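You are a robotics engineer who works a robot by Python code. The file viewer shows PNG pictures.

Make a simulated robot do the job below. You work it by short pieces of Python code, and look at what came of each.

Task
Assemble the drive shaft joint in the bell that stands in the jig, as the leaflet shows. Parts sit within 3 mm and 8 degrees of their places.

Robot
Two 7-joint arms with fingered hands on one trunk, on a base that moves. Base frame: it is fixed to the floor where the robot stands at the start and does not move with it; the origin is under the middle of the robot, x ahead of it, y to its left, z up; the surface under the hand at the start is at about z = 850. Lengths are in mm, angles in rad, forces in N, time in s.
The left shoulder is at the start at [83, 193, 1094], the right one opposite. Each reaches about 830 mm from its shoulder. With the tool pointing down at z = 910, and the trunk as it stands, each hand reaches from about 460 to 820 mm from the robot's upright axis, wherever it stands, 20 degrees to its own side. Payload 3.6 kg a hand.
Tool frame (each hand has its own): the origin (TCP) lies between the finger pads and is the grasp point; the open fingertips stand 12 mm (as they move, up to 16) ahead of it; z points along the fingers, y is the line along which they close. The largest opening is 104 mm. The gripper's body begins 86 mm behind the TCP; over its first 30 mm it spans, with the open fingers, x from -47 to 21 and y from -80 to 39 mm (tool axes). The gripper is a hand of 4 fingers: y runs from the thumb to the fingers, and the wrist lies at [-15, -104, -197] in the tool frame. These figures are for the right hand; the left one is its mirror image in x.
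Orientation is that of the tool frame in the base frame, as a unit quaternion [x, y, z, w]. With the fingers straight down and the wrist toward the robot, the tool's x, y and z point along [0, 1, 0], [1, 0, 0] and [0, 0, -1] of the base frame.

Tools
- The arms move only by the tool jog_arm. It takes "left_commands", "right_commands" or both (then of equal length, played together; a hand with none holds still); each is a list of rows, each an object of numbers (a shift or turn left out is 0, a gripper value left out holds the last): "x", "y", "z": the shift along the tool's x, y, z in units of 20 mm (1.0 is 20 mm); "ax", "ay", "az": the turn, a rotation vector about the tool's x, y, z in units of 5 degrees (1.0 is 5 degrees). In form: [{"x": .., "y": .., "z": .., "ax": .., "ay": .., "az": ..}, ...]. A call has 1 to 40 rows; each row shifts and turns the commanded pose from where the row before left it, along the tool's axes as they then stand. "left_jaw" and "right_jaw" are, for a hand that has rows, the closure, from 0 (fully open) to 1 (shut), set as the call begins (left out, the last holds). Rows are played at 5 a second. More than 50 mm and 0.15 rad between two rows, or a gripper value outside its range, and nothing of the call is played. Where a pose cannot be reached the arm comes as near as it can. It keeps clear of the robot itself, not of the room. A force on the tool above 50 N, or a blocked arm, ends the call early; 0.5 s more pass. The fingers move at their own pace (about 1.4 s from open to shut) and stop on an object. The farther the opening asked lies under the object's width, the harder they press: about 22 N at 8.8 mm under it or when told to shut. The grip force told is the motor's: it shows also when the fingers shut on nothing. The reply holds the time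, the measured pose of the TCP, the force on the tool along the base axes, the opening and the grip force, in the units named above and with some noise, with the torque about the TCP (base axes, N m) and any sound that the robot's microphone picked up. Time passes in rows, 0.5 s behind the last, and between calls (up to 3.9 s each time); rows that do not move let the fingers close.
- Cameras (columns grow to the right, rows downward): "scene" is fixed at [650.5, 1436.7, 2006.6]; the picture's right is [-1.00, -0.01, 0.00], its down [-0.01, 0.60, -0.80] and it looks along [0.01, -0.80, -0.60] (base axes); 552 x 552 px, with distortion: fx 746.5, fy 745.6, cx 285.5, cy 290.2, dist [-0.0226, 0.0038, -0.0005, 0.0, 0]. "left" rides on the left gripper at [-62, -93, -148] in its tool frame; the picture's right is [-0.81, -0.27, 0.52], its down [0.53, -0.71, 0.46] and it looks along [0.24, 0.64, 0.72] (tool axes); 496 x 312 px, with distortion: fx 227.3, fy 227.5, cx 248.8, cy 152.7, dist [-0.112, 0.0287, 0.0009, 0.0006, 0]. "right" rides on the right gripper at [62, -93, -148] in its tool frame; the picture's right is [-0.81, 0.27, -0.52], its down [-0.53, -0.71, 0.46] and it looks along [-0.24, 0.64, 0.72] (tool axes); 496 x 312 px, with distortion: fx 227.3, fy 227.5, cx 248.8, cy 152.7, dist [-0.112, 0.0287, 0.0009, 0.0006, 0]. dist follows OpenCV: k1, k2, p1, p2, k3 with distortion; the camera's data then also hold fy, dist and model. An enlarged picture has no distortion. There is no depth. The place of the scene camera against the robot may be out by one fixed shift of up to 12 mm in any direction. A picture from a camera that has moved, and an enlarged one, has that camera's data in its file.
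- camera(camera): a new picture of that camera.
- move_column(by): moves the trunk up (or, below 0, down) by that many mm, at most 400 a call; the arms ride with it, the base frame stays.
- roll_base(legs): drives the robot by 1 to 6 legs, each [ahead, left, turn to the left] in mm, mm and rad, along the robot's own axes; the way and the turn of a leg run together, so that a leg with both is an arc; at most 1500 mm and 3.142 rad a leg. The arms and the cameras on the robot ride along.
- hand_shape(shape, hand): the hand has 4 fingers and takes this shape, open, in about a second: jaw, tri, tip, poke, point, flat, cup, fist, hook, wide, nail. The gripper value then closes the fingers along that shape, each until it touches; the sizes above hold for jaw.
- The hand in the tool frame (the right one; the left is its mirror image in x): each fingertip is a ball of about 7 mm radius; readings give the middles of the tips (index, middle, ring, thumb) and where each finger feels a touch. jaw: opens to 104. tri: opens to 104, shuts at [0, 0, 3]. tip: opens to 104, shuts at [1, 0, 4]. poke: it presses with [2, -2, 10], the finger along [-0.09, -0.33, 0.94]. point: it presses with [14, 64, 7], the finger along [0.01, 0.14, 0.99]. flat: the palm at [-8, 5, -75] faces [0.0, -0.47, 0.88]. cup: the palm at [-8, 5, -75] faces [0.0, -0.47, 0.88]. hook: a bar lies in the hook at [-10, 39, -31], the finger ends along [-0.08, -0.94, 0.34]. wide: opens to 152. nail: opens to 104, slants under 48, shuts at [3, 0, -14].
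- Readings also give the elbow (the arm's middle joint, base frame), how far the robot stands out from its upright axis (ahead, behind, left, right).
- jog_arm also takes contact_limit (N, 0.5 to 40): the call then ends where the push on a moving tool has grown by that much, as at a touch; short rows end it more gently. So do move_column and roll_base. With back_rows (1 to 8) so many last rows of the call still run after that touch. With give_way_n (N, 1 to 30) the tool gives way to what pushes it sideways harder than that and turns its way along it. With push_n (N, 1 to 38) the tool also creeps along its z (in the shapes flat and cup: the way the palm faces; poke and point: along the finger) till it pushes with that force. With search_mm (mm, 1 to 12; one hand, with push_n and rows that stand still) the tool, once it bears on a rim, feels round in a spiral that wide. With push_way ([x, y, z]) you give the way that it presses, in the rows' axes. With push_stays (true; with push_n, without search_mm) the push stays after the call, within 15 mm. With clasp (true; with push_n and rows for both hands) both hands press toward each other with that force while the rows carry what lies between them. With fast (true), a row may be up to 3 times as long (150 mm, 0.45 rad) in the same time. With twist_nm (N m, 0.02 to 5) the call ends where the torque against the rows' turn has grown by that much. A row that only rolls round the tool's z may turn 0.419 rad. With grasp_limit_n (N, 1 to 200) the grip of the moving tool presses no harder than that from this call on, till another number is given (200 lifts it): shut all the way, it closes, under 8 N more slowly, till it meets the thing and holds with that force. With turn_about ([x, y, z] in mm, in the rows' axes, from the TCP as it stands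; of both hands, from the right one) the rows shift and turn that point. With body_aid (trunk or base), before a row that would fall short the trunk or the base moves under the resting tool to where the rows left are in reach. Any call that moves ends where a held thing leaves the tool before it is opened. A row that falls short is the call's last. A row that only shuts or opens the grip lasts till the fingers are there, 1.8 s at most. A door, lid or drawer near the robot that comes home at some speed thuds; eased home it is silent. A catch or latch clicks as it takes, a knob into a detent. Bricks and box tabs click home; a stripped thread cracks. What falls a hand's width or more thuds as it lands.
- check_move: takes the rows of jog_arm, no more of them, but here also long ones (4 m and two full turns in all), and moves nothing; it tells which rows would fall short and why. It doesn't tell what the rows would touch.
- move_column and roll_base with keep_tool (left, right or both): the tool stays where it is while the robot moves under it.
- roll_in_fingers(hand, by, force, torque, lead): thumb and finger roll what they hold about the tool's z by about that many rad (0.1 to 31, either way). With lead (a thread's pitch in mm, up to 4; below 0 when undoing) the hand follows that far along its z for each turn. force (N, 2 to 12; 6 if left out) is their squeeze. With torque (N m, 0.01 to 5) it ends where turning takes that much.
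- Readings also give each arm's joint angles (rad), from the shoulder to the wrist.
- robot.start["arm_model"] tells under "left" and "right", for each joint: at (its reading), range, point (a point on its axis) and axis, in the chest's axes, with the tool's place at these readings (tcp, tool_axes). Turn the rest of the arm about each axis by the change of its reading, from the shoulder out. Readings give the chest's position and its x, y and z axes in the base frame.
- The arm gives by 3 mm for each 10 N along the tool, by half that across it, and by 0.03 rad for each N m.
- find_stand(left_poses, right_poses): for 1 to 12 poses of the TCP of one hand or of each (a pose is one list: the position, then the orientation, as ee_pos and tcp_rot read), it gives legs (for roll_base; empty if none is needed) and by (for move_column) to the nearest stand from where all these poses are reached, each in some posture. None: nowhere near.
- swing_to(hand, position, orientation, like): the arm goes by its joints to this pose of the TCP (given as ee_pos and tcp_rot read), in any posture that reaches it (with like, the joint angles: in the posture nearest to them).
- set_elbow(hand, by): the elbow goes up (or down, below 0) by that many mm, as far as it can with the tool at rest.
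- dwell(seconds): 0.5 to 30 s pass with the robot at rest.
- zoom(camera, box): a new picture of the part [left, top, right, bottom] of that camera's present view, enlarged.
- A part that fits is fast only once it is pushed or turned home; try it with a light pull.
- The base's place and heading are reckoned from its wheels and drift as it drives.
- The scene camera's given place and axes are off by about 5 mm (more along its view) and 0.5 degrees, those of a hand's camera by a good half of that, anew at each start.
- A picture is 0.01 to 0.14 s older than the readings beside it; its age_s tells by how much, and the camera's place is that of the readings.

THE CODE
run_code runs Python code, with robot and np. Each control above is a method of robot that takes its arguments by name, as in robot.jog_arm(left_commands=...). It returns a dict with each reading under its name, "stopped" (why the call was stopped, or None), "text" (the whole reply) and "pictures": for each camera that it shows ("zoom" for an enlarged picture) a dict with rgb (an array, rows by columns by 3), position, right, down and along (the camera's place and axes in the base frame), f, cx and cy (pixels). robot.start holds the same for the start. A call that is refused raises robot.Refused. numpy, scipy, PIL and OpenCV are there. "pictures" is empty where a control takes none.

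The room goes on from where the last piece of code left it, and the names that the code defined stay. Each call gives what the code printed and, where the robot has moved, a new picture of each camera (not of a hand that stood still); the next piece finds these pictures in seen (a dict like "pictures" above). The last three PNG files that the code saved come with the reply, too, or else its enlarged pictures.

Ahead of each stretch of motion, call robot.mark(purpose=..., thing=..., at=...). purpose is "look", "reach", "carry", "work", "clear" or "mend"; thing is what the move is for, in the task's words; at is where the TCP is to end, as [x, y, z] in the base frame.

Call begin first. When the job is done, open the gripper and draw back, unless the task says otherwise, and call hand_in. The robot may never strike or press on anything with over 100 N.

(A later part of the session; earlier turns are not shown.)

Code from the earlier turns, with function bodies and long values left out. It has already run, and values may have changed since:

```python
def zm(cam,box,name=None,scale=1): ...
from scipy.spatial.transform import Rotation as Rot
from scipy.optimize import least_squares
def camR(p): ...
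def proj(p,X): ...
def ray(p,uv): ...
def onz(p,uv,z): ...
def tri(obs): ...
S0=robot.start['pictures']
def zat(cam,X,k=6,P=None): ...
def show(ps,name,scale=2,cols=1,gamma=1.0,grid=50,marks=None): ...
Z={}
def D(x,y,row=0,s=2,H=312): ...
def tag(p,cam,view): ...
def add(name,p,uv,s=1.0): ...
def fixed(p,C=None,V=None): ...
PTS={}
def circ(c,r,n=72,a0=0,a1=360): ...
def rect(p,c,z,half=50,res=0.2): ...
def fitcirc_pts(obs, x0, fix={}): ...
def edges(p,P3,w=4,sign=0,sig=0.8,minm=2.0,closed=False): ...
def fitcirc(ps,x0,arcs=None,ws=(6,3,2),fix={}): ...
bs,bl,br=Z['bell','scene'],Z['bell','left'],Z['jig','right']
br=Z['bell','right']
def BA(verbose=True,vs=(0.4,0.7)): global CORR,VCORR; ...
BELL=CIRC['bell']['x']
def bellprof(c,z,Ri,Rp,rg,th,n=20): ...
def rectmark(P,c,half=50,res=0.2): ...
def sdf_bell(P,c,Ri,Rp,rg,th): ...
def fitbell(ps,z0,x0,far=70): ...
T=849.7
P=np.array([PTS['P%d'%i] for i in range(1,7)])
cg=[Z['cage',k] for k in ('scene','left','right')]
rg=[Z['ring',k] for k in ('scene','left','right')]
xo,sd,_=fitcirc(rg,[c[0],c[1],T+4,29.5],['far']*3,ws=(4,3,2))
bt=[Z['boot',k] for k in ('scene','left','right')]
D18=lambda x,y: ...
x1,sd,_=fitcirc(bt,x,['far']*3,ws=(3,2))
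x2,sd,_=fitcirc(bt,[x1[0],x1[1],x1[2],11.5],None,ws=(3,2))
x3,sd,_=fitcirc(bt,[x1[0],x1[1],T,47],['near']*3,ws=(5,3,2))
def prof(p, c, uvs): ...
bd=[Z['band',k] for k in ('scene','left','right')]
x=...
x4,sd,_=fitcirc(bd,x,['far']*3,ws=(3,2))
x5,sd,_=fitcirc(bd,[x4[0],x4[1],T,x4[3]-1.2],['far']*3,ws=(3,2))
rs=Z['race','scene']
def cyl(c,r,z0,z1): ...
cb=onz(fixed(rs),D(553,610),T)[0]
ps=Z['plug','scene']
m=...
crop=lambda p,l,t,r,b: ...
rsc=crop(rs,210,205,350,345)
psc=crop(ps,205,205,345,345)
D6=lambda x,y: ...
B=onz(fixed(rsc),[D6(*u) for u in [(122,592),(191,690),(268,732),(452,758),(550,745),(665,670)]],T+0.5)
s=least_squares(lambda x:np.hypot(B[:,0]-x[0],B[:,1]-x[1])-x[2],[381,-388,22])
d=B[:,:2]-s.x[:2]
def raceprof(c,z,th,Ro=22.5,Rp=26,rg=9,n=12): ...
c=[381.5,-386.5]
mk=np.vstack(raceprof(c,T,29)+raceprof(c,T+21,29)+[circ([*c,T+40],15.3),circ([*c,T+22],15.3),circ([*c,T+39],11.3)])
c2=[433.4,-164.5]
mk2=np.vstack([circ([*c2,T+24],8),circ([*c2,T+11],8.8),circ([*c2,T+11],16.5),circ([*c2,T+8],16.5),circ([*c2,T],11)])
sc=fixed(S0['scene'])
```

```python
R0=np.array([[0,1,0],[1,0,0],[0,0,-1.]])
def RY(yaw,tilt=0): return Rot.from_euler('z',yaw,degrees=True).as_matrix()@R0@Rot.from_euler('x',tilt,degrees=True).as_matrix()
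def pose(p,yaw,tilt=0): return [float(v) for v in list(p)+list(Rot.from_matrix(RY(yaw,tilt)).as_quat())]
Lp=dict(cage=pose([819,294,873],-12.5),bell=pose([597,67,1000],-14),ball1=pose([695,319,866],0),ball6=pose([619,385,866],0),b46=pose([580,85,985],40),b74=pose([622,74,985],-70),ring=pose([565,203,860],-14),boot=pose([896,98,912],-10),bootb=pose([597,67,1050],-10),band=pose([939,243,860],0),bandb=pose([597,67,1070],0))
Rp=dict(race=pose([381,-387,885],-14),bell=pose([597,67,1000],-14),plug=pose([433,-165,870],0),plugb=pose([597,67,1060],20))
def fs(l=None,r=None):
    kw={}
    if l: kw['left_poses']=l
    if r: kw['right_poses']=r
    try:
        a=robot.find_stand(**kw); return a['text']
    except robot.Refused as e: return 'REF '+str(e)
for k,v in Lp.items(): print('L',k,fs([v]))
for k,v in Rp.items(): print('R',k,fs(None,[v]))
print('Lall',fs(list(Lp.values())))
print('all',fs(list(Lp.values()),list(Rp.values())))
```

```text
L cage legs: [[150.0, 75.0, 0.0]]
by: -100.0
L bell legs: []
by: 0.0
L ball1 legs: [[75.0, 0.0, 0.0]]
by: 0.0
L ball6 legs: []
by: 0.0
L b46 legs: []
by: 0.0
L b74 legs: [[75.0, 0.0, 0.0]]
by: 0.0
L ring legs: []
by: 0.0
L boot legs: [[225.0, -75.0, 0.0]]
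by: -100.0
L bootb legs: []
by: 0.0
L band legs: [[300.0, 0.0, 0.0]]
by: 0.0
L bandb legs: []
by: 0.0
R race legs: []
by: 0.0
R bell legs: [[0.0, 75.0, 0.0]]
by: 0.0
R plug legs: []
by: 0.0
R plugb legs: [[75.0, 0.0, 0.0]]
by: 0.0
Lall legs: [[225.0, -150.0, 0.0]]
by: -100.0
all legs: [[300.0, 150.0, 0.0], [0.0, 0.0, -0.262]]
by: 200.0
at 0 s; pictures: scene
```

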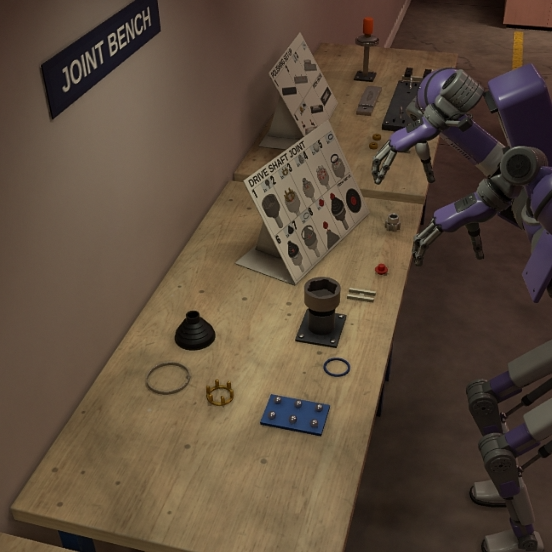

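```python
ST=dict(robot.start)
def Rq(q): return Rot.from_quat(q).as_matrix()
CMD={h:(np.array(ST[h+'_ee_pos'],float),Rq(ST[h+'_tcp_rot'])) for h in('left','right')}
def rowsof(poses,start):
    p,R=start; rows=[]
    for p2,R2 in poses:
        d=R.T@(np.array(p2,float)-p)/20; a=Rot.from_matrix(R.T@R2).as_rotvec()/np.radians(5)
        rows.append(dict(x=float(d[0]),y=float(d[1]),z=float(d[2]),ax=float(a[0]),ay=float(a[1]),az=float(a[2]))); p,R=np.array(p2,float),R2
    return rows
def chk(h,poses):
    try: return robot.check_move(**{h+'_commands':rowsof(poses,CMD[h])})['text']
    except robot.Refused as e: return 'REF '+str(e)
def rel(p,yaw,b):
    c,s=np.cos(np.radians(b[2])),np.sin(np.radians(b[2])); d=np.array(p[:2])-b[:2]
    return np.array([c*d[0]+s*d[1],-s*d[0]+c*d[1],p[2]]),RY(yaw-b[2])
LT=dict(cage=([819,294,873],-12.5),bell=([597,67,985],-14),ball1=([695,319,866],0),ball6=([619,385,866],0),b46=([580,85,985],40),b74=([622,74,985],-65),ring=([565,203,860],-14),boot=([896,98,912],-14),bootb=([597,67,1060],-14),band=([939,243,860],0))
RT=dict(race=([381,-387,885],-14),bell=([597,67,985],-14),bell46=([597,67,985],46),plug=([433,-165,870],0),plugb=([597,67,1060],20))
for b in ([0,0,0],[170,0,0]):
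    print('BASE',b)
    for h,TT in (('left',LT),('right',RT)):
        for k,(p,y) in TT.items(): print(h,k,chk(h,[rel(p,y,np.array(b))]))
a=zm('scene',[400,290,552,552],'z1.png',1.5)
b=zm('left',[150,150,496,312],'z2.png',2)
```

```text
mm ahead and 0.0 to the left; with body_aid the robot looks for a place from which the rows are in reach)
left fingertips at the last pose, as now bent (base frame): [[874.0, 277.0, 869.0], [878.0, 293.0, 868.0], [883.0, 310.0, 872.0], [761.0, 308.0, 870.0]]
left bell every row is in reach
left fingertips at the last pose, as now bent (base frame): [[651.0, 48.0, 981.0], [656.0, 64.0, 980.0], [662.0, 81.0, 984.0], [539.0, 82.0, 982.0]]
left ball1 every row is in reach
left fingertips at the last pose, as now bent (base frame): [[752.0, 314.0, 862.0], [753.0, 331.0, 861.0], [754.0, 348.0, 865.0], [635.0, 320.0, 863.0]]
left ball6 every row is in reach
left fingertips at the last pose, as now bent (base frame): [[676.0, 380.0, 862.0], [677.0, 397.0, 861.0], [678.0, 414.0, 865.0], [559.0, 386.0, 863.0]]
left b46 left hand would fall short: row 1 (row 1: joint 2 at its end (1 is at the shoulder); short by 61.0 mm and 0.122 rad; another posture of the arm reaches the last pose; with body_aid the robot looks for a place from which the rows are in reach)
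left fingertips at the last pose, as now bent (base frame): [[628.0, 119.0, 981.0], [618.0, 132.0, 980.0], [607.0, 146.0, 984.0], [534.0, 48.0, 982.0]]
left b74 every row is in reach
left fingertips at the last pose, as now bent (base frame): [[641.0, 20.0, 981.0], [657.0, 26.0, 980.0], [672.0, 33.0, 984.0], [597.0, 128.0, 982.0]]
left ring every row is in reach
left fingertips at the last pose, as now bent (base frame): [[619.0, 184.0, 856.0], [624.0, 200.0, 855.0], [629.0, 217.0, 859.0], [507.0, 218.0, 857.0]]
left boot left hand would fall short: row 1 (row 1: joint 2 at its end (1 is at the shoulder); short by 236.0 mm and 0.087 rad; no clear posture reaches the last pose from here; it does with the base 200.0 mm ahead and 0.0 to the left; with body_aid the robot looks for a place from which the rows are in reach)
left fingertips at the last pose, as now bent (base frame): [[950.0, 79.0, 908.0], [955.0, 96.0, 907.0], [961.0, 112.0, 911.0], [838.0, 113.0, 909.0]]
left bootb every row is in reach
left fingertips at the last pose, as now bent (base frame): [[651.0, 48.0, 1056.0], [656.0, 64.0, 1055.0], [662.0, 81.0, 1059.0], [539.0, 82.0, 1057.0]]
left band left hand would fall short: row 1 (row 1: joint 2 at its end (1 is at the shoulder); short by 233.0 mm and 0.0 rad; no clear posture reaches the last pose from here; it does with the base 200.0 mm ahead and 0.0 to the left; with body_aid the robot looks for a place from which the rows are in reach)
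left fingertips at the last pose, as now bent (base frame): [[996.0, 238.0, 856.0], [997.0, 255.0, 855.0], [998.0, 272.0, 859.0], [879.0, 244.0, 857.0]]
right race right hand would fall short: row 1 (row 1: joint 4 at its end (1 is at the shoulder); short by 167.0 mm and 0.087 rad; another posture of the arm reaches the last pose; with body_aid the robot looks for a place from which the rows are in reach)
right fingertips at the last pose, as now bent (base frame): [[441.0, -395.0, 881.0], [437.0, -412.0, 880.0], [433.0, -428.0, 884.0], [326.0, -373.0, 882.0]]
right bell every row is in reach
right fingertips at the last pose, as now bent (base frame): [[657.0, 59.0, 981.0], [653.0, 42.0, 980.0], [649.0, 26.0, 984.0], [542.0, 81.0, 982.0]]
right bell46 every row is in reach
right fingertips at the last pose, as now bent (base frame): [[635.0, 113.0, 981.0], [648.0, 102.0, 980.0], [660.0, 90.0, 984.0], [558.0, 25.0, 982.0]]
right plug every row is in reach
right fingertips at the last pose, as now bent (base frame): [[493.0, -159.0, 866.0], [494.0, -176.0, 865.0], [494.0, -193.0, 869.0], [376.0, -165.0, 867.0]]
right plugb every row is in reach
right fingertips at the last pose, as now bent (base frame): [[651.0, 93.0, 1056.0], [658.0, 77.0, 1055.0], [664.0, 61.0, 1059.0], [543.0, 47.0, 1057.0]]
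BASE [170, 0, 0]
left cage every row is in reach
left fingertips at the last pose, as now bent (base frame): [[704.0, 277.0, 869.0], [708.0, 293.0, 868.0], [713.0, 309.0, 872.0], [591.0, 308.0, 870.0]]
left bell every row is in reach
left fingertips at the last pose, as now bent (base frame): [[481.0, 48.0, 981.0], [486.0, 64.0, 980.0], [492.0, 81.0, 984.0], [369.0, 82.0, 982.0]]
left ball1 every row is in reach
left fingertips at the last pose, as now bent (base frame): [[582.0, 314.0, 862.0], [583.0, 331.0, 861.0], [584.0, 348.0, 865.0], [465.0, 320.0, 863.0]]
left ball6 every row is in reach
left fingertips at the last pose, as now bent (base frame): [[506.0, 380.0, 862.0], [507.0, 397.0, 861.0], [508.0, 414.0, 865.0], [389.0, 386.0, 863.0]]
left b46 left hand would fall short: row 1 (row 1: joint 2 at its end (1 is at the shoulder); short by 24.0 mm and 0.052 rad; another posture of the arm reaches the last pose; with body_aid the robot looks for a place from which the rows are in reach)
left fingertips at the last pose, as now bent (base frame): [[458.0, 119.0, 981.0], [448.0, 132.0, 980.0], [437.0, 146.0, 984.0], [364.0, 48.0, 982.0]]
left b74 every row is in reach
left fingertips at the last pose, as now bent (base frame): [[471.0, 20.0, 981.0], [487.0, 26.0, 980.0], [502.0, 32.0, 984.0], [427.0, 128.0, 982.0]]
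left ring left hand would fall short: row 1 (row 1: joint 4 at its end (1 is at the shoulder); short by 161.0 mm and 0.122 rad; the last pose is in reach with the trunk moved by 50.0 mm; with body_aid the robot looks for a place from which the rows are in reach)
left fingertips at the last pose, as now bent (base frame): [[449.0, 184.0, 856.0], [454.0, 200.0, 855.0], [459.0, 217.0, 859.0], [337.0, 218.0, 857.0]]
left boot left hand would fall short: row 1 (row 1: joint 2 at its end (1 is at the shoulder); short by 61.0 mm and 0.017 rad; another posture of the arm reaches the last pose; with body_aid the robot looks for a place from which the rows are in reach)
left fingertips at the last pose, as now bent (base frame): [[780.0, 79.0, 908.0], [785.0, 96.0, 907.0], [791.0, 112.0, 911.0], [668.0, 113.0, 909.0]]
left bootb every row is in reach
left fingertips at the last pose, as now bent (base frame): [[481.0, 48.0, 1056.0], [486.0, 64.0, 1055.0], [492.0, 81.0, 1059.0], [369.0, 82.0, 1057.0]]
left band left hand would fall short: row 1 (row 1: joint 2 at its end (1 is at the shoulder); short by 35.0 mm and 0.0 rad; another posture of the arm reaches the last pose; with body_aid the robot looks for a place from which the rows are in reach)
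left fingertips at the last pose, as now bent (base frame): [[826.0, 238.0, 856.0], [827.0, 255.0, 855.0], [828.0, 272.0, 859.0], [709.0, 244.0, 857.0]]
right race right hand would fall short: row 1 (row 1: the arm would meet the robot's body; short by 510.0 mm and 0.244 rad; the last pose is in reach with the trunk moved by 150.0 mm; with body_aid the robot looks for a place from which the rows are in reach)
right fingertips at the last pose, as now bent (base frame): [[271.0, -395.0, 881.0], [267.0, -412.0, 880.0], [263.0, -428.0, 884.0], [156.0, -372.0, 881.0]]
right bell every row is in reach
right fingertips at the last pose, as now bent (base frame): [[487.0, 59.0, 980.0], [483.0, 42.0, 979.0], [479.0, 26.0, 983.0], [372.0, 82.0, 981.0]]
right bell46 every row is in reach
right fingertips at the last pose, as now bent (base frame): [[465.0, 113.0, 980.0], [478.0, 102.0, 979.0], [490.0, 90.0, 983.0], [388.0, 25.0, 981.0]]
right plug right hand would fall short: row 1 (row 1: the arm would meet the robot's body; short by 382.0 mm and 0.0 rad; the last pose is in reach with the trunk moved by 200.0 mm; with body_aid the robot looks for a place from which the rows are in reach)
right fingertips at the last pose, as now bent (base frame): [[323.0, -159.0, 865.0], [324.0, -176.0, 864.0], [324.0, -193.0, 868.0], [206.0, -165.0, 866.0]]
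right plugb every row is in reach
right fingertips at the last pose, as now bent (base frame): [[481.0, 93.0, 1055.0], [488.0, 77.0, 1054.0], [494.0, 61.0, 1058.0], [373.0, 47.0, 1056.0]]
at 0 s; pictures: scene, z1.png, z2.png
```

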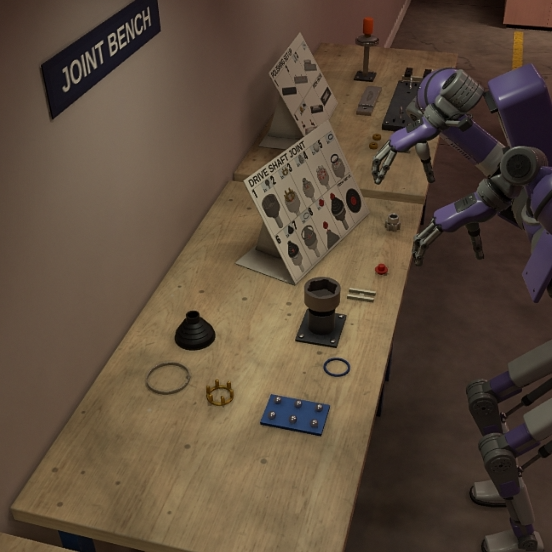

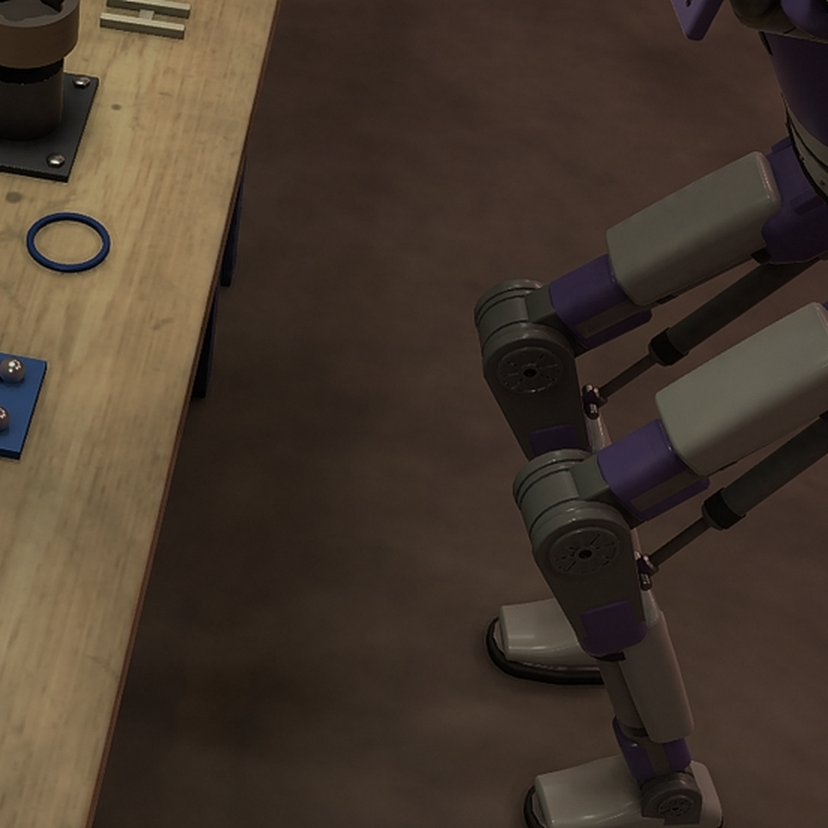

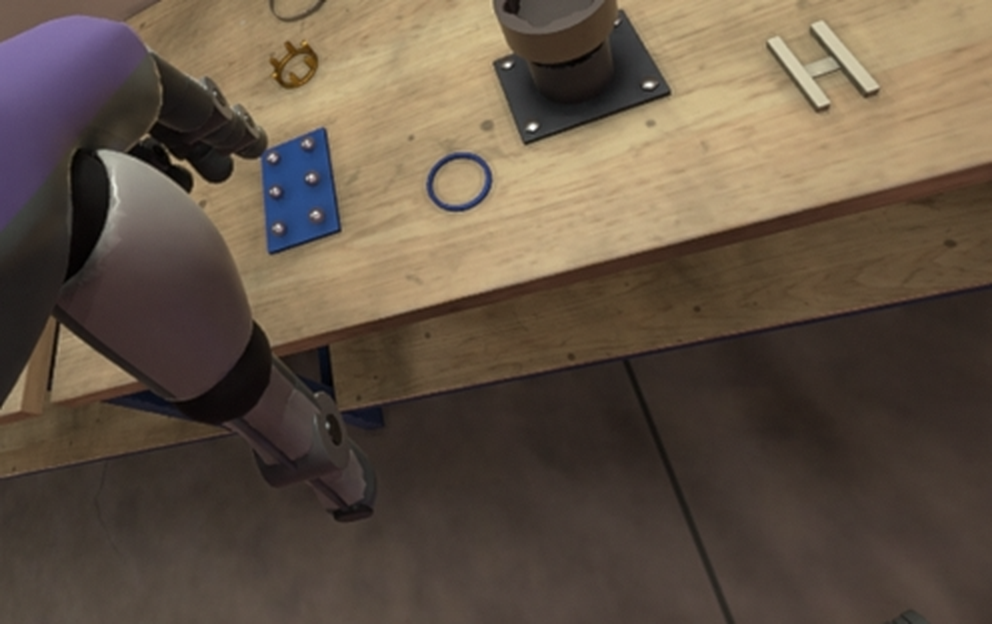

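```python
AM=robot.start['arm_model']
def rodr(a,t):
    a=np.array(a,float); a=a/np.linalg.norm(a); K=np.array([[0,-a[2],a[1]],[a[2],0,-a[0]],[-a[1],a[0],0]]); return np.eye(3)+np.sin(t)*K+(1-np.cos(t))*K@K
def fk(h,q,full=False):
    m=AM[h]; R=np.eye(3); t=np.zeros(3); P=[];A=[]
    for i in range(7):
        p=np.array(m['point'][i]); a=np.array(m['axis'][i])
        P.append(R@p+t); A.append(R@a)
        Ri=rodr(a,q[i]-m['at'][i]); t=R@(p-Ri@p)+t; R=R@Ri
    tp=R@np.array(m['tcp'])+t; TR=R@np.array(m['tool_axes']).T
    return (tp,TR,np.array(P),np.array(A)) if full else (tp,TR)
def chest(st): return np.array(st['chest position']),np.array(st['chest axes']).T
def ikstep(h,q,p,R,ch,it=30,null=None):
    cp,cR=ch; p=cR.T@(p-cp); R=cR.T@R; lo,hi=np.array(AM[h]['range']).T; q=np.array(q,float)
    for k in range(it):
        tp,TR,P,A=fk(h,q,True)
        e=np.r_[(p-tp)/300,Rot.from_matrix(R@TR.T).as_rotvec()]
        if np.linalg.norm(e)<1e-4: break
        J=np.vstack([np.cross(A,tp-P).T/300,A.T]); w=np.ones(7)
        for _ in range(3):
            Jw=J*w; dq=w*(Jw.T@np.linalg.solve(Jw@Jw.T+1e-4*np.eye(6),e))
            bad=((q<=lo+1e-6)&(dq<0))|((q>=hi-1e-6)&(dq>0))
            if not bad.any(): break
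            w[bad]=0
        m=np.abs(dq).max(); 
        if m>0.4: dq*=0.4/m
        q=np.clip(q+dq,lo,hi)
    return q,np.linalg.norm(e)
def sols(h,p,R,ch,n=40,seed=0):
    rng=np.random.default_rng(seed); lo,hi=np.array(AM[h]['range']).T; out=[]
    for i in range(n):
        q,e=ikstep(h,rng.uniform(lo,hi),p,R,ch,40)
        if e<1e-3:
            el=ch[0]+ch[1]@fk(h,q,True)[2][3]; out.append((np.min(np.minimum(q-lo,hi-q)),q,el))
    return sorted(out,key=lambda t:-t[0])
ch=chest(ST)
for h in ('left','right'): print(h,ch[0]+ch[1]@fk(h,ST[h+'_joint angles'])[0])
for b in ([0,0,0],[190,30,-5]):
    print('BASE',b)
    for h,TT in (('left',LT),('right',RT)):
        for k,(p,y) in TT.items():
            s=sols(h,*rel(p,y,np.array(b)),ch,25)
            print(h,k,len(s),*(s[0] if s else ''))
print('knee',[ (lambda d,p:(p+d*(y-p[1])/d[1]))(ray(sc,uv)[0],sc['position']) for uv,y in (((478,447),130),((466,390),-130),((470,492),-130))])
```

```text
left [ 365.43  258.28 1199.48]
right [ 416.99  -36.29 1202.28]
BASE [0, 0, 0]
left cage 0
left bell 13 0.6371565229365665 [ 2.21  0.61 -1.38  1.72  1.16 -1.37  0.88] [ 352.61  347.85 1117.18]
left ball1 16 0.772877532476419 [ 1.66  0.7  -0.73  1.19  0.86 -1.23  0.25] [312.69 379.25 995.42]
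left ball6 17 0.4819708980013391 [-0.54  2.08  0.8   1.49  1.53 -0.63  0.49] [ 244.15  454.05 1151.7 ]
left b46 7 0.25999755133526414 [ 2.47  0.41 -1.72  1.66 -1.89  1.75 -1.27] [ 365.16  290.37 1184.57]
left b74 10 0.7448614913759912 [ 2.22  0.57 -1.4   1.27  1.84 -1.2  -0.45] [ 358.8   335.96 1120.4 ]
left ring 14 0.5250978798823296 [ 1.29  0.76 -0.53  1.93  0.8  -1.48  0.42] [255.78 395.84 931.97]
left boot 0
left bootb 10 0.5412596251034809 [ 2.35  0.57 -1.33  1.62  1.29 -1.47  0.81] [ 353.17  335.65 1156.6 ]
left band 0
right race 15 0.0945433244208278 [ 0.68  2.3  -0.65  2.42 -2.42  0.45 -1.5 ] [  83.74 -437.79 1289.86]
right bell 11 0.4747494830107404 [ 2.49  0.08 -1.76  1.38 -1.85  1.46 -1.57] [ 378.02 -188.11 1195.62]
right bell46 10 0.6717791732072662 [ 2.3   0.32 -1.51  1.42  1.48 -1.09  0.35] [ 383.47 -261.82 1141.62]
right plug 11 0.02516642583639861 [ 1.42  0.99 -0.89  2.49 -2.4   1.69 -1.95] [ 236.3  -440.79  981.74]
right plugb 7 0.5786554322285382 [ 2.39  0.22 -1.38  1.39  1.28 -1.41  0.84] [ 381.98 -231.94 1174.19]
BASE [190, 30, -5]
left cage 14 0.5430384871849823 [ 1.28  0.78 -0.31  1.66  0.84 -1.46  0.17] [250.65 405.68 939.31]
left bell 11 0.04030844392282873 [ 2.14  0.73 -1.18  2.47  1.22 -1.79  1.46] [ 331.69  380.76 1104.67]
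left ball1 17 0.32114600277156624 [-0.54  1.66  0.98  2.19  1.   -1.02  0.98] [ 136.57  500.75 1103.38]
left ball6 16 0.1958228503693218 [ 2.62  1.9  -2.07  2.32  1.08 -1.09  0.61] [  19.43  495.89 1047.24]
left b46 2 0.07856279239994324 [ 2.89  0.42 -1.9   2.34  1.71 -1.67  2.54] [ 305.89  295.12 1287.58]
left b74 13 0.2881321533579073 [-0.83  2.14  1.7   2.23  1.67 -1.09  0.23] [ 270.79  439.48 1130.65]
left ring 0
left boot 11 0.8074975799626398 [ 2.16  0.55 -1.54  1.28  1.19 -1.07  0.66] [ 362.6   330.74 1099.  ]
left bootb 11 0.1698721942430681 [-0.48  2.37  1.7   2.34  1.54 -1.57  1.44] [ 291.31  390.07 1217.34]
left band 16 0.9803683919128316 [ 1.99  0.66 -1.38  1.04  1.1  -1.01  0.55] [ 343.18  360.8  1057.87]
right race 0
right bell 6 0.26833551056985216 [ 2.7   0.12 -1.7   2.08 -1.68  1.58 -1.04] [ 350.12 -201.09 1255.59]
right bell46 9 0.33569685712249653 [ 2.    0.37 -1.11  2.18  1.2  -1.56  0.81] [ 380.75 -280.27 1063.36]
right plug 0
right plugb 8 0.37493185216810954 [ 2.59  0.34 -1.41  2.09  1.46 -1.48  1.37] [ 353.27 -270.9  1229.46]
knee [array([181.53, 130.  , 502.66]), array([ 159.9 , -130.  ,  453.57]), array([  80.62, -130.  ,  -16.55])]
at 0 s; pictures: none, as the robot has not moved
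```

```python
def swd(h,p,yaw,b):
    pr,R=rel(p,yaw,np.array(b)); s=1 if h=='left' else -1
    w=pr+R@np.array([15*s,-104,-197]); return np.linalg.norm(w-np.array([82,193*s,1094]))
tasks=[('left','cage',[819,294,873],[-12.5]),('left','bell',[597,67,985],[-14]),('left','g76',[603,92,983],[-14,-30]),('left','g136',[578,85,983],[30,-134+20]),('left','g196',[572,60,983],[-74]),('left','ball6',[619,385,866],[-30]),('left','ring',[565,203,858],[-60]),('left','boot',[896,98,912],[-10]),('left','band',[939,243,858],[0]),('right','race',[381,-387,885],[46]),('right','race',[381,-387,885],[-14]),('right','bell',[597,67,980],[46]),('right','plug',[433,-165,870],[70])]
print([t[1] for t in tasks])
for b in [(0,0,0),(80,0,0),(100,-40,-8),(120,-60,-14),(140,0,-14),(150,-60,-8),(160,60,-14),(130,60,-22),(110,0,-22),(100,80,-30),(180,0,0)]:
    print(b,[int(swd(h,p,y[0],b)) for h,n,p,y in tasks])
for q4 in (0.035,0.3,0.6,1,1.5,2,2.2,2.35,2.5):
    q=np.array(AM['left']['at']); q[3]=q4; P=fk('left',q,True)[2]; print(q4,np.linalg.norm(P[5]-P[1]))
lc=fixed(S0['left'])
for z in (100,200,300): 
    Pq=onz(lc,[(150+335/2,150+408/2),(150+990/2-5,150+287/2)][0:1],z); print(z,Pq,Pq[:,:2]@[.972,-.236])
Pq=onz(lc,[(400,209.5),(400,245)],200); print(Pq)
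```

```text
['cage', 'bell', 'g76', 'g136', 'g196', 'ball6', 'ring', 'boot', 'band', 'race', 'race', 'bell', 'plug']
(0, 0, 0) [653, 435, 436, 433, 484, 522, 458, 717, 756, 366, 267, 493, 338]
(80, 0, 0) [576, 359, 359, 361, 406, 455, 381, 637, 677, 320, 216, 420, 261]
(100, -40, -8) [547, 306, 309, 300, 360, 452, 358, 588, 639, 283, 181, 450, 259]
(120, -60, -14) [525, 268, 274, 256, 328, 450, 342, 550, 608, 264, 165, 463, 260]
(140, 0, -14) [483, 256, 256, 260, 303, 392, 294, 531, 577, 303, 198, 417, 247]
(150, -60, -8) [509, 257, 262, 249, 314, 433, 325, 538, 594, 239, 135, 419, 209]
(160, 60, -14) [447, 260, 254, 279, 291, 336, 253, 519, 550, 349, 244, 375, 251]
(130, 60, -22) [459, 258, 254, 273, 295, 355, 267, 523, 560, 372, 268, 430, 303]
(110, 0, -22) [497, 260, 262, 259, 311, 411, 310, 538, 588, 333, 233, 470, 304]
(100, 80, -30) [470, 267, 263, 279, 305, 364, 277, 534, 571, 422, 320, 481, 365]
(180, 0, 0) [479, 267, 265, 276, 309, 377, 287, 537, 577, 285, 184, 335, 169]
0.035 600.9800364424257
0.3 602.0348907425829
0.6 590.5189749038763
1 554.6584774820036
1.5 479.06069104443134
2 373.8006362978488
2.2 324.82988174788494
2.35 285.9826895226554
2.5 245.57831631180628
100 [[146.57 655.05 100.  ]] [-12.13]
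200 [[156.75 618.2  200.  ]] [6.46]
300 [[166.93 581.35 300.  ]] [25.05]
[[523.46  20.22 200.  ]
 [398.65 106.23 200.  ]]
at 0 s; pictures: none, as the robot has not moved
```

```python
for foot,uv in (([657.3,-126.4,T],(244,180)),([441.5,-474.4,T],(330,120))):
    s=least_squares(lambda x:proj(sc,np.array(foot)+x[0]*np.array([.85,-.527,0])+[0,0,x[1]])[0]-uv,[100,200]); print(np.array(foot)+s.x[0]*np.array([.85,-.527,0])+[0,0,s.x[1]],s.fun)
for b in [(85,0,0),(70,20,-5),(65,30,-8),(75,40,-5)]:
    print(b,[int(swd(h,p,y[0],b)) for h,n,p,y in tasks])
M=np.array([70,25,-6.])
def jpath(h,q0,q1,ch,n=8):
    for t in np.linspace(0,1,n+1):
        q=np.array(q0)*(1-t)+np.array(q1)*t; tp,TR,P,A=fk(h,q,True); print('   ',ch[0]+ch[1]@tp,(ch[1]@TR)[:,2],ch[0]+ch[1]@P[3])
for h,p,y in (('left',[819,294,930],-12.5),('right',[381,-387,940],46),('right',[381,-387,940],-14),('right',[597,67,990],46),('right',[433,-165,870],70)):
    print(h,p,y)
    for s in sols(h,*rel(p,y,M),ch,40)[::2]: print('  ',round(s[0],2),s[1],s[2])
```

```text
[ 787.53 -207.15 1102.15] [0. 0.]
[ 562.39 -549.35 1108.86] [-0. -0.]
(85, 0, 0) [571, 354, 354, 356, 401, 451, 376, 632, 672, 318, 213, 416, 257]
(70, 20, -5) [566, 356, 355, 360, 400, 443, 372, 632, 669, 346, 242, 439, 291]
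(65, 30, -8) [561, 353, 352, 358, 396, 436, 366, 628, 664, 360, 257, 451, 308]
(75, 40, -5) [557, 358, 355, 365, 398, 428, 362, 629, 663, 360, 256, 428, 293]
left [819, 294, 930] -12.5
   0.82 [ 1.96  0.71 -1.    0.92  1.18 -1.18  0.  ] [ 332.15  377.95 1064.07]
   0.52 [ 1.74  0.36 -0.01  0.92  0.38 -1.49 -0.31] [ 360.96  303.21 1006.18]
   0.36 [ 2.46 -0.04  2.15  0.92 -1.6  -0.96 -1.07] [ 384.05  204.09 1175.11]
   0.2 [ 1.92 -0.01  0.89  0.92  2.66  1.47  2.38] [ 389.86  211.15 1042.18]
   0.12 [ 1.74  0.41 -0.11  0.92 -2.66  1.47  2.88] [ 357.    314.49 1008.64]
   0.11 [2.56 0.06 2.46 0.92 1.21 0.81 2.11] [ 374.31  228.43 1200.03]
   0.09 [-0.61  2.48  0.8   0.92  2.18 -0.72 -0.06] [ 328.55  368.98 1171.75]
   0.07 [-0.59  2.49  0.73  0.92  2.24 -0.7  -0.08] [ 329.4   365.64 1176.46]
   0.02 [ 1.74  0.32  0.08  0.92 -2.84  1.51  2.79] [ 364.35  293.36 1005.19]
   0.01 [ 2.59  0.61 -2.55  0.92  2.41 -0.65 -0.15] [ 331.77  356.67 1186.99]
   0.0 [-0.53  2.57  0.5   0.92 -0.62  0.63  2.94] [ 333.49  350.55 1192.84]
   0.0 [-0.53  2.57  0.51  0.92 -0.62  0.63  2.94] [ 333.51  350.55 1192.81]
right [381, -387, 940] 46
   0.43 [ 2.51  1.88 -1.7   2.08 -1.15  1.31  2.44] [  20.45 -498.96 1067.5 ]
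   0.43 [-0.2   1.22  1.13  2.08 -1.24  1.46  2.5 ] [  33.22 -495.06 1027.45]
   0.36 [ 0.96  2.21 -0.74  2.08 -0.43  0.77  1.84] [  37.66 -455.6  1259.45]
   0.2 [ 2.71 -0.04  1.85  2.08 -1.77 -1.72 -2.81] [ 349.76 -209.31 1255.56]
   0.18 [ 2.79  1.9  -1.9   2.08 -1.2   1.4   2.48] [  27.69 -497.09 1042.5 ]
   0.1 [ 0.62  2.47 -0.73  2.08  0.18  0.72  1.29] [  91.86 -402.2  1327.39]
   0.09 [ 2.53 -0.08  1.71  2.08  1.47  1.92  0.3 ] [ 373.86 -197.74 1207.08]
   0.08 [-1.07  1.26  1.77  2.08 -1.05  1.19  2.37] [  13.55 -498.5  1105.69]
   0.05 [2.91 0.04 1.99 2.08 1.26 1.49 0.39] [ 313.59 -230.79 1301.56]
   0.04 [ 2.92  1.92 -2.    2.08  1.91 -1.45 -0.64] [  32.48 -495.37 1029.39]
   0.01 [ 0.57  2.52 -0.74  2.08 -2.85 -0.74 -1.96] [ 104.62 -390.74 1336.32]
   0.0 [ 2.44 -0.09  1.65  2.08  1.52  2.01  0.3 ] [ 381.88 -195.04 1183.61]
   0.0 [-1.15  1.25  1.83  2.08  2.11 -1.16 -0.78] [  12.81 -497.98 1112.97]
right [381, -387, 940] -14
   0.04 [ 2.17 -0.31  1.4   2.48  2.02  1.92  1.24] [ 387.41 -126.25 1107.18]
   0.04 [ 2.81  2.   -1.87  2.48  1.27 -1.45  0.62] [   4.52 -488.2  1023.76]
   0.04 [-1.04  1.15  1.79  2.48  1.32 -1.15  0.71] [ -18.32 -489.62 1105.9 ]
   0.04 [ 1.09  2.34 -0.77  2.48  1.34 -0.5   0.92] [   0.98 -431.99 1280.25]
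   0.04 [ 0.21  1.01  0.92  2.48 -1.95  1.74 -2.62] [  45.48 -468.57  950.14]
   0.04 [ 1.04  2.37 -0.76  2.48 -1.81  0.45 -2.19] [   6.19 -424.76 1291.27]
   0.01 [ 2.95 -0.21  1.97  2.48 -1.32 -1.15 -2.18] [ 304.27 -153.4  1311.29]
   0.0 [ 0.81  2.56 -0.73  2.48  1.09 -0.18  1.27] [  43.47 -379.34 1343.4 ]
   0.0 [ 0.81  2.57 -0.73  2.48 -2.05  0.18 -1.87] [  43.61 -379.18 1343.54]
   0.0 [-1.15  1.14  1.87  2.48  1.33 -1.11  0.72] [ -20.17 -488.17 1119.29]
   0.0 [ 0.55  0.82  0.77  2.48  1.08 -2.01  0.39] [  97.9  -434.32  895.55]
right [597, 67, 990] 46
   0.71 [ 2.26  0.33 -1.42  1.68  1.4  -1.17  0.5 ] [ 383.54 -266.58 1133.23]
   0.4 [ 1.85  0.15 -0.89  1.68  1.04 -1.61  0.34] [ 385.17 -217.37 1021.36]
   0.33 [ 2.13  0.3  -1.25  1.68 -1.84  1.3  -2.67] [ 387.81 -258.62 1098.43]
   0.24 [ 2.73  0.26 -2.01  1.68  1.83 -0.68  0.47] [ 345.4  -248.8  1253.87]
   0.11 [ 1.62 -0.11 -0.54  1.68  0.68 -1.9   0.09] [ 360.84 -142.16  961.93]
right [433, -165, 870] 70
   0.2 [-0.63  1.88  1.06  2.31  1.8  -0.77 -0.43] [ 198.3  -482.07 1123.94]
   0.2 [ 1.01  0.9  -0.29  2.31  1.49 -1.53 -0.37] [ 190.36 -432.36  924.39]
   0.2 [ 1.54  1.25 -1.    2.31 -1.49  1.08  2.77] [ 190.4 -481.2 1038.4]
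   0.2 [-0.29  1.99  0.65  2.31 -1.22  0.61  2.63] [ 205.04 -470.83 1169.49]
   0.2 [-0.52  1.91  0.93  2.31 -1.31  0.73  2.69] [ 199.9  -479.9  1136.22]
   0.17 [-0.    2.35  0.2   2.31  2.69 -0.28 -1.18] [ 227.33 -410.74 1266.02]
   0.04 [ 0.03  2.53  0.08  2.31 -2.83 -0.26 -1.9 ] [ 239.03 -371.21 1298.31]
   0.03 [ 0.03  2.54  0.07  2.31 -2.77 -0.27 -1.96] [ 240.02 -367.69 1300.58]
   0.01 [ 2.9   1.12 -2.55  2.31 -1.18  0.57  2.6 ] [ 206.8  -467.12 1179.53]
   0.0 [ 0.03  2.57  0.06  2.31 -2.67 -0.28 -2.05] [ 241.78 -361.35 1304.47]
at 0 s; pictures: none, as the robot has not moved
```

```python
def chk(h,poses):
    try: return '\n'.join(l for l in robot.check_move(**{h+'_commands':rowsof(poses,CMD[h])})['text'].split('\n') if 'fingertips' not in l)
    except robot.Refused as e: return 'REF '+str(e)
M=np.array([70,30,-7.])
for y in (0,15,30,46):
    print(y,chk('right',[rel(p,yy,M) for p,yy in (([420,-300,1100],y),([381,-387,950],y),([381,-387,885],y),([400,-330,1040],y),([597,67,1040],y),([597,67,978],y))]))
print(chk('left',[rel(p,yy,M) for p,yy in (([819,294,950],-12.5),([819,294,875],-12.5),([750,220,1030],-13),([597,67,1030],-14))]))
jpath('left',ST['left_joint angles'],[1.96,0.71,-1,0.92,1.18,-1.18,0],ch)
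print()
jpath('right',ST['right_joint angles'],[2.2,1.7,-1.45,2.08,1.95,-1.25,-0.7],ch)
for y in (10,25):
  print(y)
  for s in sols('right',*rel([381,-387,930],y,M),ch,50)[::2]: print('  ',round(s[0],2),s[1],s[2])
```

```text
0 every row is in reach
15 right hand would fall short: row 2, 3, 4 (row 2: joint 7 at its end (1 is at the shoulder); short by 63.0 mm and 0.0 rad; another posture of the arm reaches the last pose; with body_aid the robot looks for a place from which the rows are in reach)
30 right hand would fall short: row 2, 3, 4 (row 2: joint 6, 7 at its end (1 is at the shoulder); short by 133.0 mm and 0.0 rad; another posture of the arm reaches the last pose; with body_aid the robot looks for a place from which the rows are in reach)
46 right hand would fall short: row 1, 2, 3, 4, 5 (row 1: joint 6, 7 at its end (1 is at the shoulder); short by 24.0 mm and 0.087 rad; another posture of the arm reaches the last pose; with body_aid the robot looks for a place from which the rows are in reach)
every row is in reach
    [ 365.43  258.28 1199.48] [ 0. -0. -1.] [  65.4   448.56 1274.29]
    [ 399.66  333.46 1210.74] [ 0.12 -0.17 -0.98] [  61.1   477.95 1221.95]
    [ 434.    404.1  1190.94] [ 0.2  -0.29 -0.93] [  72.72  496.85 1168.21]
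    [ 474.72  454.3  1144.69] [ 0.24 -0.37 -0.9 ] [  99.64  504.3  1118.64]
    [ 523.53  474.37 1083.73] [ 0.22 -0.42 -0.88] [ 139.35  499.95 1078.36]
    [ 577.08  463.51 1021.83] [ 0.17 -0.42 -0.89] [ 187.75  484.01 1051.32]
    [629.63 429.42 970.58] [ 0.09 -0.36 -0.93] [ 239.7   457.29 1039.83]
    [676.82 384.95 937.9 ] [ 0.03 -0.22 -0.98] [ 289.7   421.12 1044.27]
    [717.84 343.   929.51] [ 0. -0. -1.] [ 332.58  377.22 1063.16]

    [ 416.99  -36.29 1202.28] [ 0. -0. -1.] [ 326.75 -302.26 1255.89]
    [ 361.29    8.29 1184.16] [-0.42  0.38 -0.83] [ 318.38 -346.44 1230.38]
    [ 318.51   34.85 1242.56] [-0.67  0.69 -0.28] [ 301.81 -386.96 1203.8 ]
    [ 348.23   16.03 1340.35] [-0.49  0.76  0.42] [ 277.37 -422.81 1177.64]
    [ 453.4   -62.43 1395.48] [0.1  0.54 0.84] [ 245.69 -453.11 1153.34]
    [ 569.35 -182.04 1344.52] [0.73 0.12 0.67] [ 207.74 -477.1  1132.2 ]
    [ 611.   -294.37 1196.61] [ 0.97 -0.24  0.02] [ 164.77 -494.16 1115.31]
    [ 538.9  -352.85 1030.84] [ 0.66 -0.32 -0.69] [ 118.25 -503.86 1103.52]
    [ 386.07 -350.1   937.83] [ 0.01 -0.11 -0.99] [  69.79 -505.92 1097.38]
10
   0.19 [ 0.93  2.36 -0.79  2.32  2.36 -0.28 -0.46] [  28.47 -427.19 1295.61]
   0.19 [ 2.44  1.98 -1.65  2.32  1.58 -1.14  0.06] [  -9.9  -491.05 1064.75]
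   0.18 [ 0.45  0.86  0.82  2.32  1.33 -1.82 -0.02] [  77.98 -443.47  906.52]
   0.15 [ 2.82 -0.11  1.91  2.32  1.66  1.44  0.69] [ 333.19 -185.49 1280.98]
   0.1 [ 2.86  2.02 -1.95  2.32  1.51 -1.33  0.06] [   5.54 -485.98 1014.09]
   0.07 [ 2.9  -0.08  1.97  2.32 -1.51 -1.34 -2.45] [ 317.5  -195.22 1300.6 ]
   0.06 [ 0.58  0.78  0.79  2.32  1.28 -1.95 -0.05] [ 102.7  -426.52  886.88]
   0.05 [ 1.08  2.26 -0.83  2.32 -1.09  0.4   2.95] [   9.7  -446.82 1263.36]
   0.05 [ 2.32 -0.2   1.57  2.32  1.87  1.96  0.8 ] [ 388.62 -160.34 1147.38]
   0.04 [ 0.71  2.53 -0.78  2.32 -2.82 -0.21 -1.5 ] [  68.26 -389.22 1338.3 ]
   0.03 [ 1.11  2.25 -0.84  2.32 -1.12  0.42  2.97] [   7.55 -449.2  1258.78]
   0.03 [ 1.11  2.25 -0.84  2.32 -1.12  0.42  2.97] [   7.24 -449.55 1258.09]
   0.01 [ 0.72  2.52 -0.78  2.32 -2.85 -0.21 -1.48] [  67.16 -390.23 1337.42]
   0.01 [ 1.13  2.23 -0.85  2.32 -1.15  0.44  3.  ] [   4.99 -452.08 1252.98]
   0.0 [ 0.68  2.56 -0.78  2.32  0.54  0.23  1.43] [  77.18 -381.12 1344.92]
   0.0 [-1.15  1.15  1.81  2.32  1.65 -0.95  0.05] [ -17.17 -489.37 1116.98]
25
   0.3 [ 1.32  2.1  -0.92  2.21  2.15 -0.68 -0.54] [   2.   -474.47 1206.47]
   0.3 [ 1.37  2.08 -0.95  2.21 -1.02  0.71  2.63] [  -0.01 -477.13 1197.97]
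   0.3 [ 1.3   2.1  -0.91  2.21 -0.97  0.67  2.59] [   2.78 -473.43 1209.58]
   0.22 [ 1.93  1.96 -1.3   2.21 -1.25  0.96  2.79] [  -6.63 -492.28 1121.66]
   0.18 [ 2.79  1.97 -1.91  2.21  1.71 -1.3  -0.27] [  10.53 -490.91 1029.04]
   0.14 [ 2.82 -0.05  1.93  2.21 -1.62 -1.49 -2.6 ] [ 331.68 -205.6  1282.71]
   0.14 [ 2.83 -0.04  1.94  2.21  1.52  1.49  0.55] [ 330.95 -206.05 1283.65]
   0.13 [ 2.78  1.97 -1.9   2.21 -1.43  1.3   2.87] [  10.17 -491.04 1030.03]
   0.11 [ 0.39  0.94  0.83  2.21 -1.63  1.75  2.89] [  70.04 -457.43  927.09]
   0.07 [ 2.89  1.99 -1.98  2.21  1.69 -1.35 -0.26] [  14.94 -489.02 1016.94]
   0.05 [ 2.92  1.99 -2.    2.21 -1.46  1.36  2.88] [  16.03 -488.5  1014.09]
   0.04 [ 0.63  2.53 -0.77  2.21  0.41  0.45  1.34] [  89.19 -388.7  1338.95]
   0.02 [ 0.64  0.78  0.77  2.21 -1.74  1.99  2.86] [ 115.83 -426.5   888.62]
   0.01 [ 2.36 -0.14  1.61  2.21  1.74  1.99  0.58] [ 387.36 -177.76 1160.78]
   0.01 [-1.14  1.19  1.8   2.21  1.87 -0.99 -0.35] [  -6.25 -492.97 1114.29]
   0.0 [ 0.59  2.56 -0.78  2.21  0.52  0.47  1.24] [  98.9  -380.29 1344.97]
   0.0 [ 0.66  0.77  0.77  2.21 -1.75  2.01  2.86] [ 119.13 -424.18  886.58]
   0.0 [-1.15  1.19  1.8   2.21  1.87 -0.99 -0.35] [  -6.3  -492.9  1115.08]
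at 0 s; pictures: scene
```

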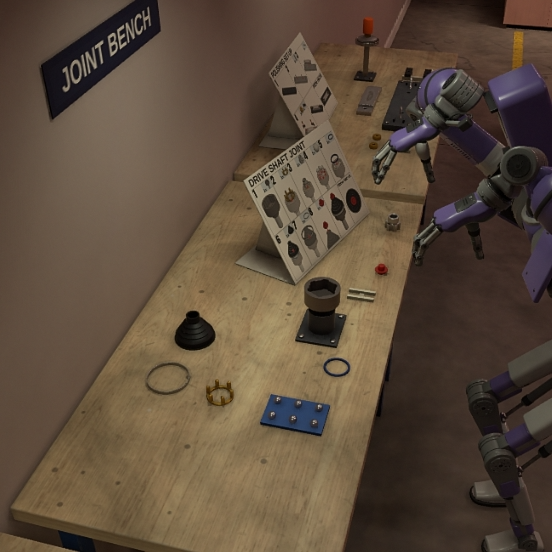

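```python
for y in (0,20,40,60):
    print('plug',y,chk('right',[rel(p,yy,M) for p,yy in (([381,-387,950],0),([381,-387,885],0),([400,-330,1040],0),([597,67,1000],0),([480,-150,1050],y/2),([433,-165,872],y),([480,-150,1050],y),([597,67,1050],y))]))
for y,g in ((-14,[603,92]),(30,[578,85]),(46,[578,85]),(-60,[622,74]),(-74,[572,60])):
    print('ball',y,chk('left',[rel(p,yy,M) for p,yy in (([819,294,875],-12.5),([597,67,1000],-14),([695,319,865],-14),([650,280,1000],-14),([*g,983],y),([620,330,1000],-14),([619,385,865],-14),([565,203,950],-30),([565,203,858],-30))]))
```

```text
plug 0 right hand would fall short: row 6, 7 (row 6: joint 4 at its end (1 is at the shoulder); short by 105.0 mm and 0.0 rad; another posture of the arm reaches the last pose; with body_aid the robot looks for a place from which the rows are in reach)
plug 20 right hand would fall short: row 6, 7 (row 6: joint 4 at its end (1 is at the shoulder); short by 89.0 mm and 0.07 rad; another posture of the arm reaches the last pose; with body_aid the robot looks for a place from which the rows are in reach)
plug 40 every row is in reach
plug 60 right hand would fall short: row 6, 7, 8 (row 6: joint 7 at its end (1 is at the shoulder); short by 58.0 mm and 0.175 rad; another posture of the arm reaches the last pose; with body_aid the robot looks for a place from which the rows are in reach)
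ball -14 every row is in reach
ball 30 every row is in reach
ball 46 left hand would fall short: row 5 (row 5: joint 2, 6 at its end (1 is at the shoulder); short by 12.0 mm and 0.052 rad; another posture of the arm reaches the last pose; with body_aid the robot looks for a place from which the rows are in reach)
ball -60 every row is in reach
ball -74 every row is in reach
at 0 s; pictures: scene
```

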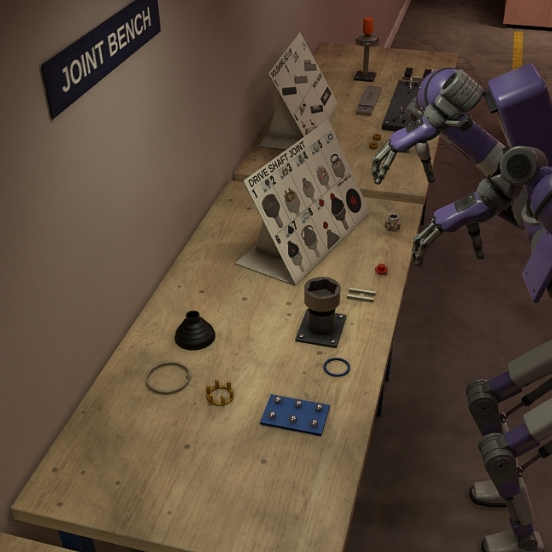

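```python
LOG=[]
def upd(r,pr=True,hs=('left','right')):
    global ST
    for k,v in r.items():
        if k not in('pictures',): ST[k]=v
    LOG.append({k:v for k,v in r.items() if k!='pictures'})
    if pr:
        print('t',r.get('time_s'),'stopped',r['stopped'])
        for h in hs:
            if h+'_ee_pos' in r:
                R=Rq(r[h+'_tcp_rot']); yaw=np.degrees(np.arctan2(R[1,1],R[0,1]))
                print(h,np.array(r[h+'_ee_pos']),'yaw %.1f'%yaw,'z',R[:,2].round(3).tolist(),'F',r[h+'_ft_force'],'gap',r[h+'_finger_gap'],'grip',r[h+'_grasp_force'],'\n   tips',r[h+'_fingertips'],'\n   q',r[h+'_joint angles'],'elb',r[h+'_elbow'])
        known=('time_s','left_','right_','trunk travel','robot x','stands out','chest')
        for l in r['text'].split('\n'):
            if not l.startswith(known) or 'touch' in l: print('  >',l)
    return r
def sync(h): CMD[h]=(np.array(ST[h+'_ee_pos'],float),Rq(ST[h+'_tcp_rot']))
robot.mark(purpose='reach',thing='cage',at=[819,294,875])
r=upd(robot.roll_base(legs=[[68,34,-0.122]]))
print(r['robot x, y, heading'],r['stands out'],r['chest position'])
r=upd(robot.hand_shape(shape='tip',hand='left'),hs=['left'])
r=upd(robot.hand_shape(shape='tip',hand='right'))
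print(r['text'])
```

```text
t 1.4 stopped None
left [ 463.5  240.  1199.2] yaw -7.1 z [-0.001, 0.001, -1.0] F [-0.3, -0.4, -0.7] gap 104.0 grip 0.1 
   tips [[-5.9, 57.2, 3.3], [11.0, 59.4, 4.1], [28.0, 60.4, -0.7], [-0.2, -58.9, 1.7]] 
   q [0.796, 2.126, 0.627, 2.056, 2.075, -1.452, 0.742] elb [185.0, 466.3, 1273.7]
right [ 478.9  -58.  1201.4] yaw -7.0 z [0.0, 0.0, -1.0] F [0.2, -0.5, 0.4] gap 103.5 grip 0.1 
   tips [[5.7, 57.7, 3.1], [-10.6, 59.2, 4.4], [-27.7, 59.0, 1.0], [0.1, -58.5, 1.5]] 
   q [2.683, 0.44, -1.094, 1.852, -1.55, 2.011, -1.749] elb [357.4, -310.0, 1256.5]
[67.1, 31.3, -0.119] [495.0, 279.0, 527.0, 371.0] [133.4, 21.6, 1104.6]
t 2.3 stopped None
left [ 462.6  242.6 1198.1] yaw -7.1 z [-0.001, 0.001, -1.0] F [0.6, 0.8, -0.2] gap 101.5 grip 0.0 
   tips [[0.3, 56.3, 2.4], [8.8, -2.8, -43.0], [24.3, -8.6, -51.2], [-0.2, -58.9, 1.7]] 
   q [0.796, 2.126, 0.627, 2.056, 2.075, -1.452, 0.742] elb [185.0, 466.3, 1273.7]
t 3.2 stopped None
left [ 462.6  242.6 1198.1] yaw -7.1 z [-0.001, 0.001, -1.0] F [0.0, 0.1, 0.2] gap 101.5 grip 0.1 
   tips [[0.3, 56.3, 2.4], [8.6, -3.3, -47.4], [25.3, -7.0, -54.8], [0.0, -60.5, 1.9]] 
   q [0.796, 2.126, 0.627, 2.056, 2.075, -1.452, 0.742] elb [185.0, 466.3, 1273.7]
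right [ 478.8  -58.  1201.7] yaw -7.1 z [0.0, 0.0, -1.0] F [0.5, 0.3, -1.4] gap 97.9 grip 0.1 
   tips [[0.3, 58.0, 2.5], [-8.4, -3.0, -42.5], [-24.5, -8.1, -49.6], [0.1, -58.5, 1.5]] 
   q [2.683, 0.44, -1.094, 1.852, -1.55, 2.011, -1.749] elb [355.5, -309.1, 1255.5]
time_s: 3.2
left_ee_pos: [462.6, 242.6, 1198.1]
left_tcp_rot: [0.749, 0.662, 0.0, -0.001]
left_ft_force: [0.0, 0.1, 0.2]
left_torque: [-0.04, 0.02, 0.02]
left_finger_gap: 101.5
left_grasp_force: 0.1
left_shape: tip
left_fingertips: [[0.3, 56.3, 2.4], [8.6, -3.3, -47.4], [25.3, -7.0, -54.8], [0.0, -60.5, 1.9]]
left_joint angles: [0.796, 2.126, 0.627, 2.056, 2.075, -1.452, 0.742]
left_elbow: [185.0, 466.3, 1273.7]
right_ee_pos: [478.8, -58.0, 1201.7]
right_tcp_rot: [0.749, 0.662, 0.0, 0.0]
right_ft_force: [0.5, 0.3, -1.4]
right_torque: [0.0, 0.01, 0.01]
right_finger_gap: 97.9
right_grasp_force: 0.1
right_shape: tip
right_fingertips: [[0.3, 58.0, 2.5], [-8.4, -3.0, -42.5], [-24.5, -8.1, -49.6], [0.1, -58.5, 1.5]]
right_joint angles: [2.683, 0.44, -1.094, 1.852, -1.55, 2.011, -1.749]
right_elbow: [355.5, -309.1, 1255.5]
trunk travel left (down, up): [-325.0, 211.0]
robot x, y, heading: [67.4, 31.5, -0.119]
stands out: [485.0, 279.0, 527.0, 371.0]
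chest position: [132.9, 21.6, 1104.7]
chest axes: [[0.8325, -0.1027, -0.5444], [0.1224, 0.9925, 0.0], [0.5403, -0.0666, 0.8388]]
at 3 s; pictures: scene, right, left
```

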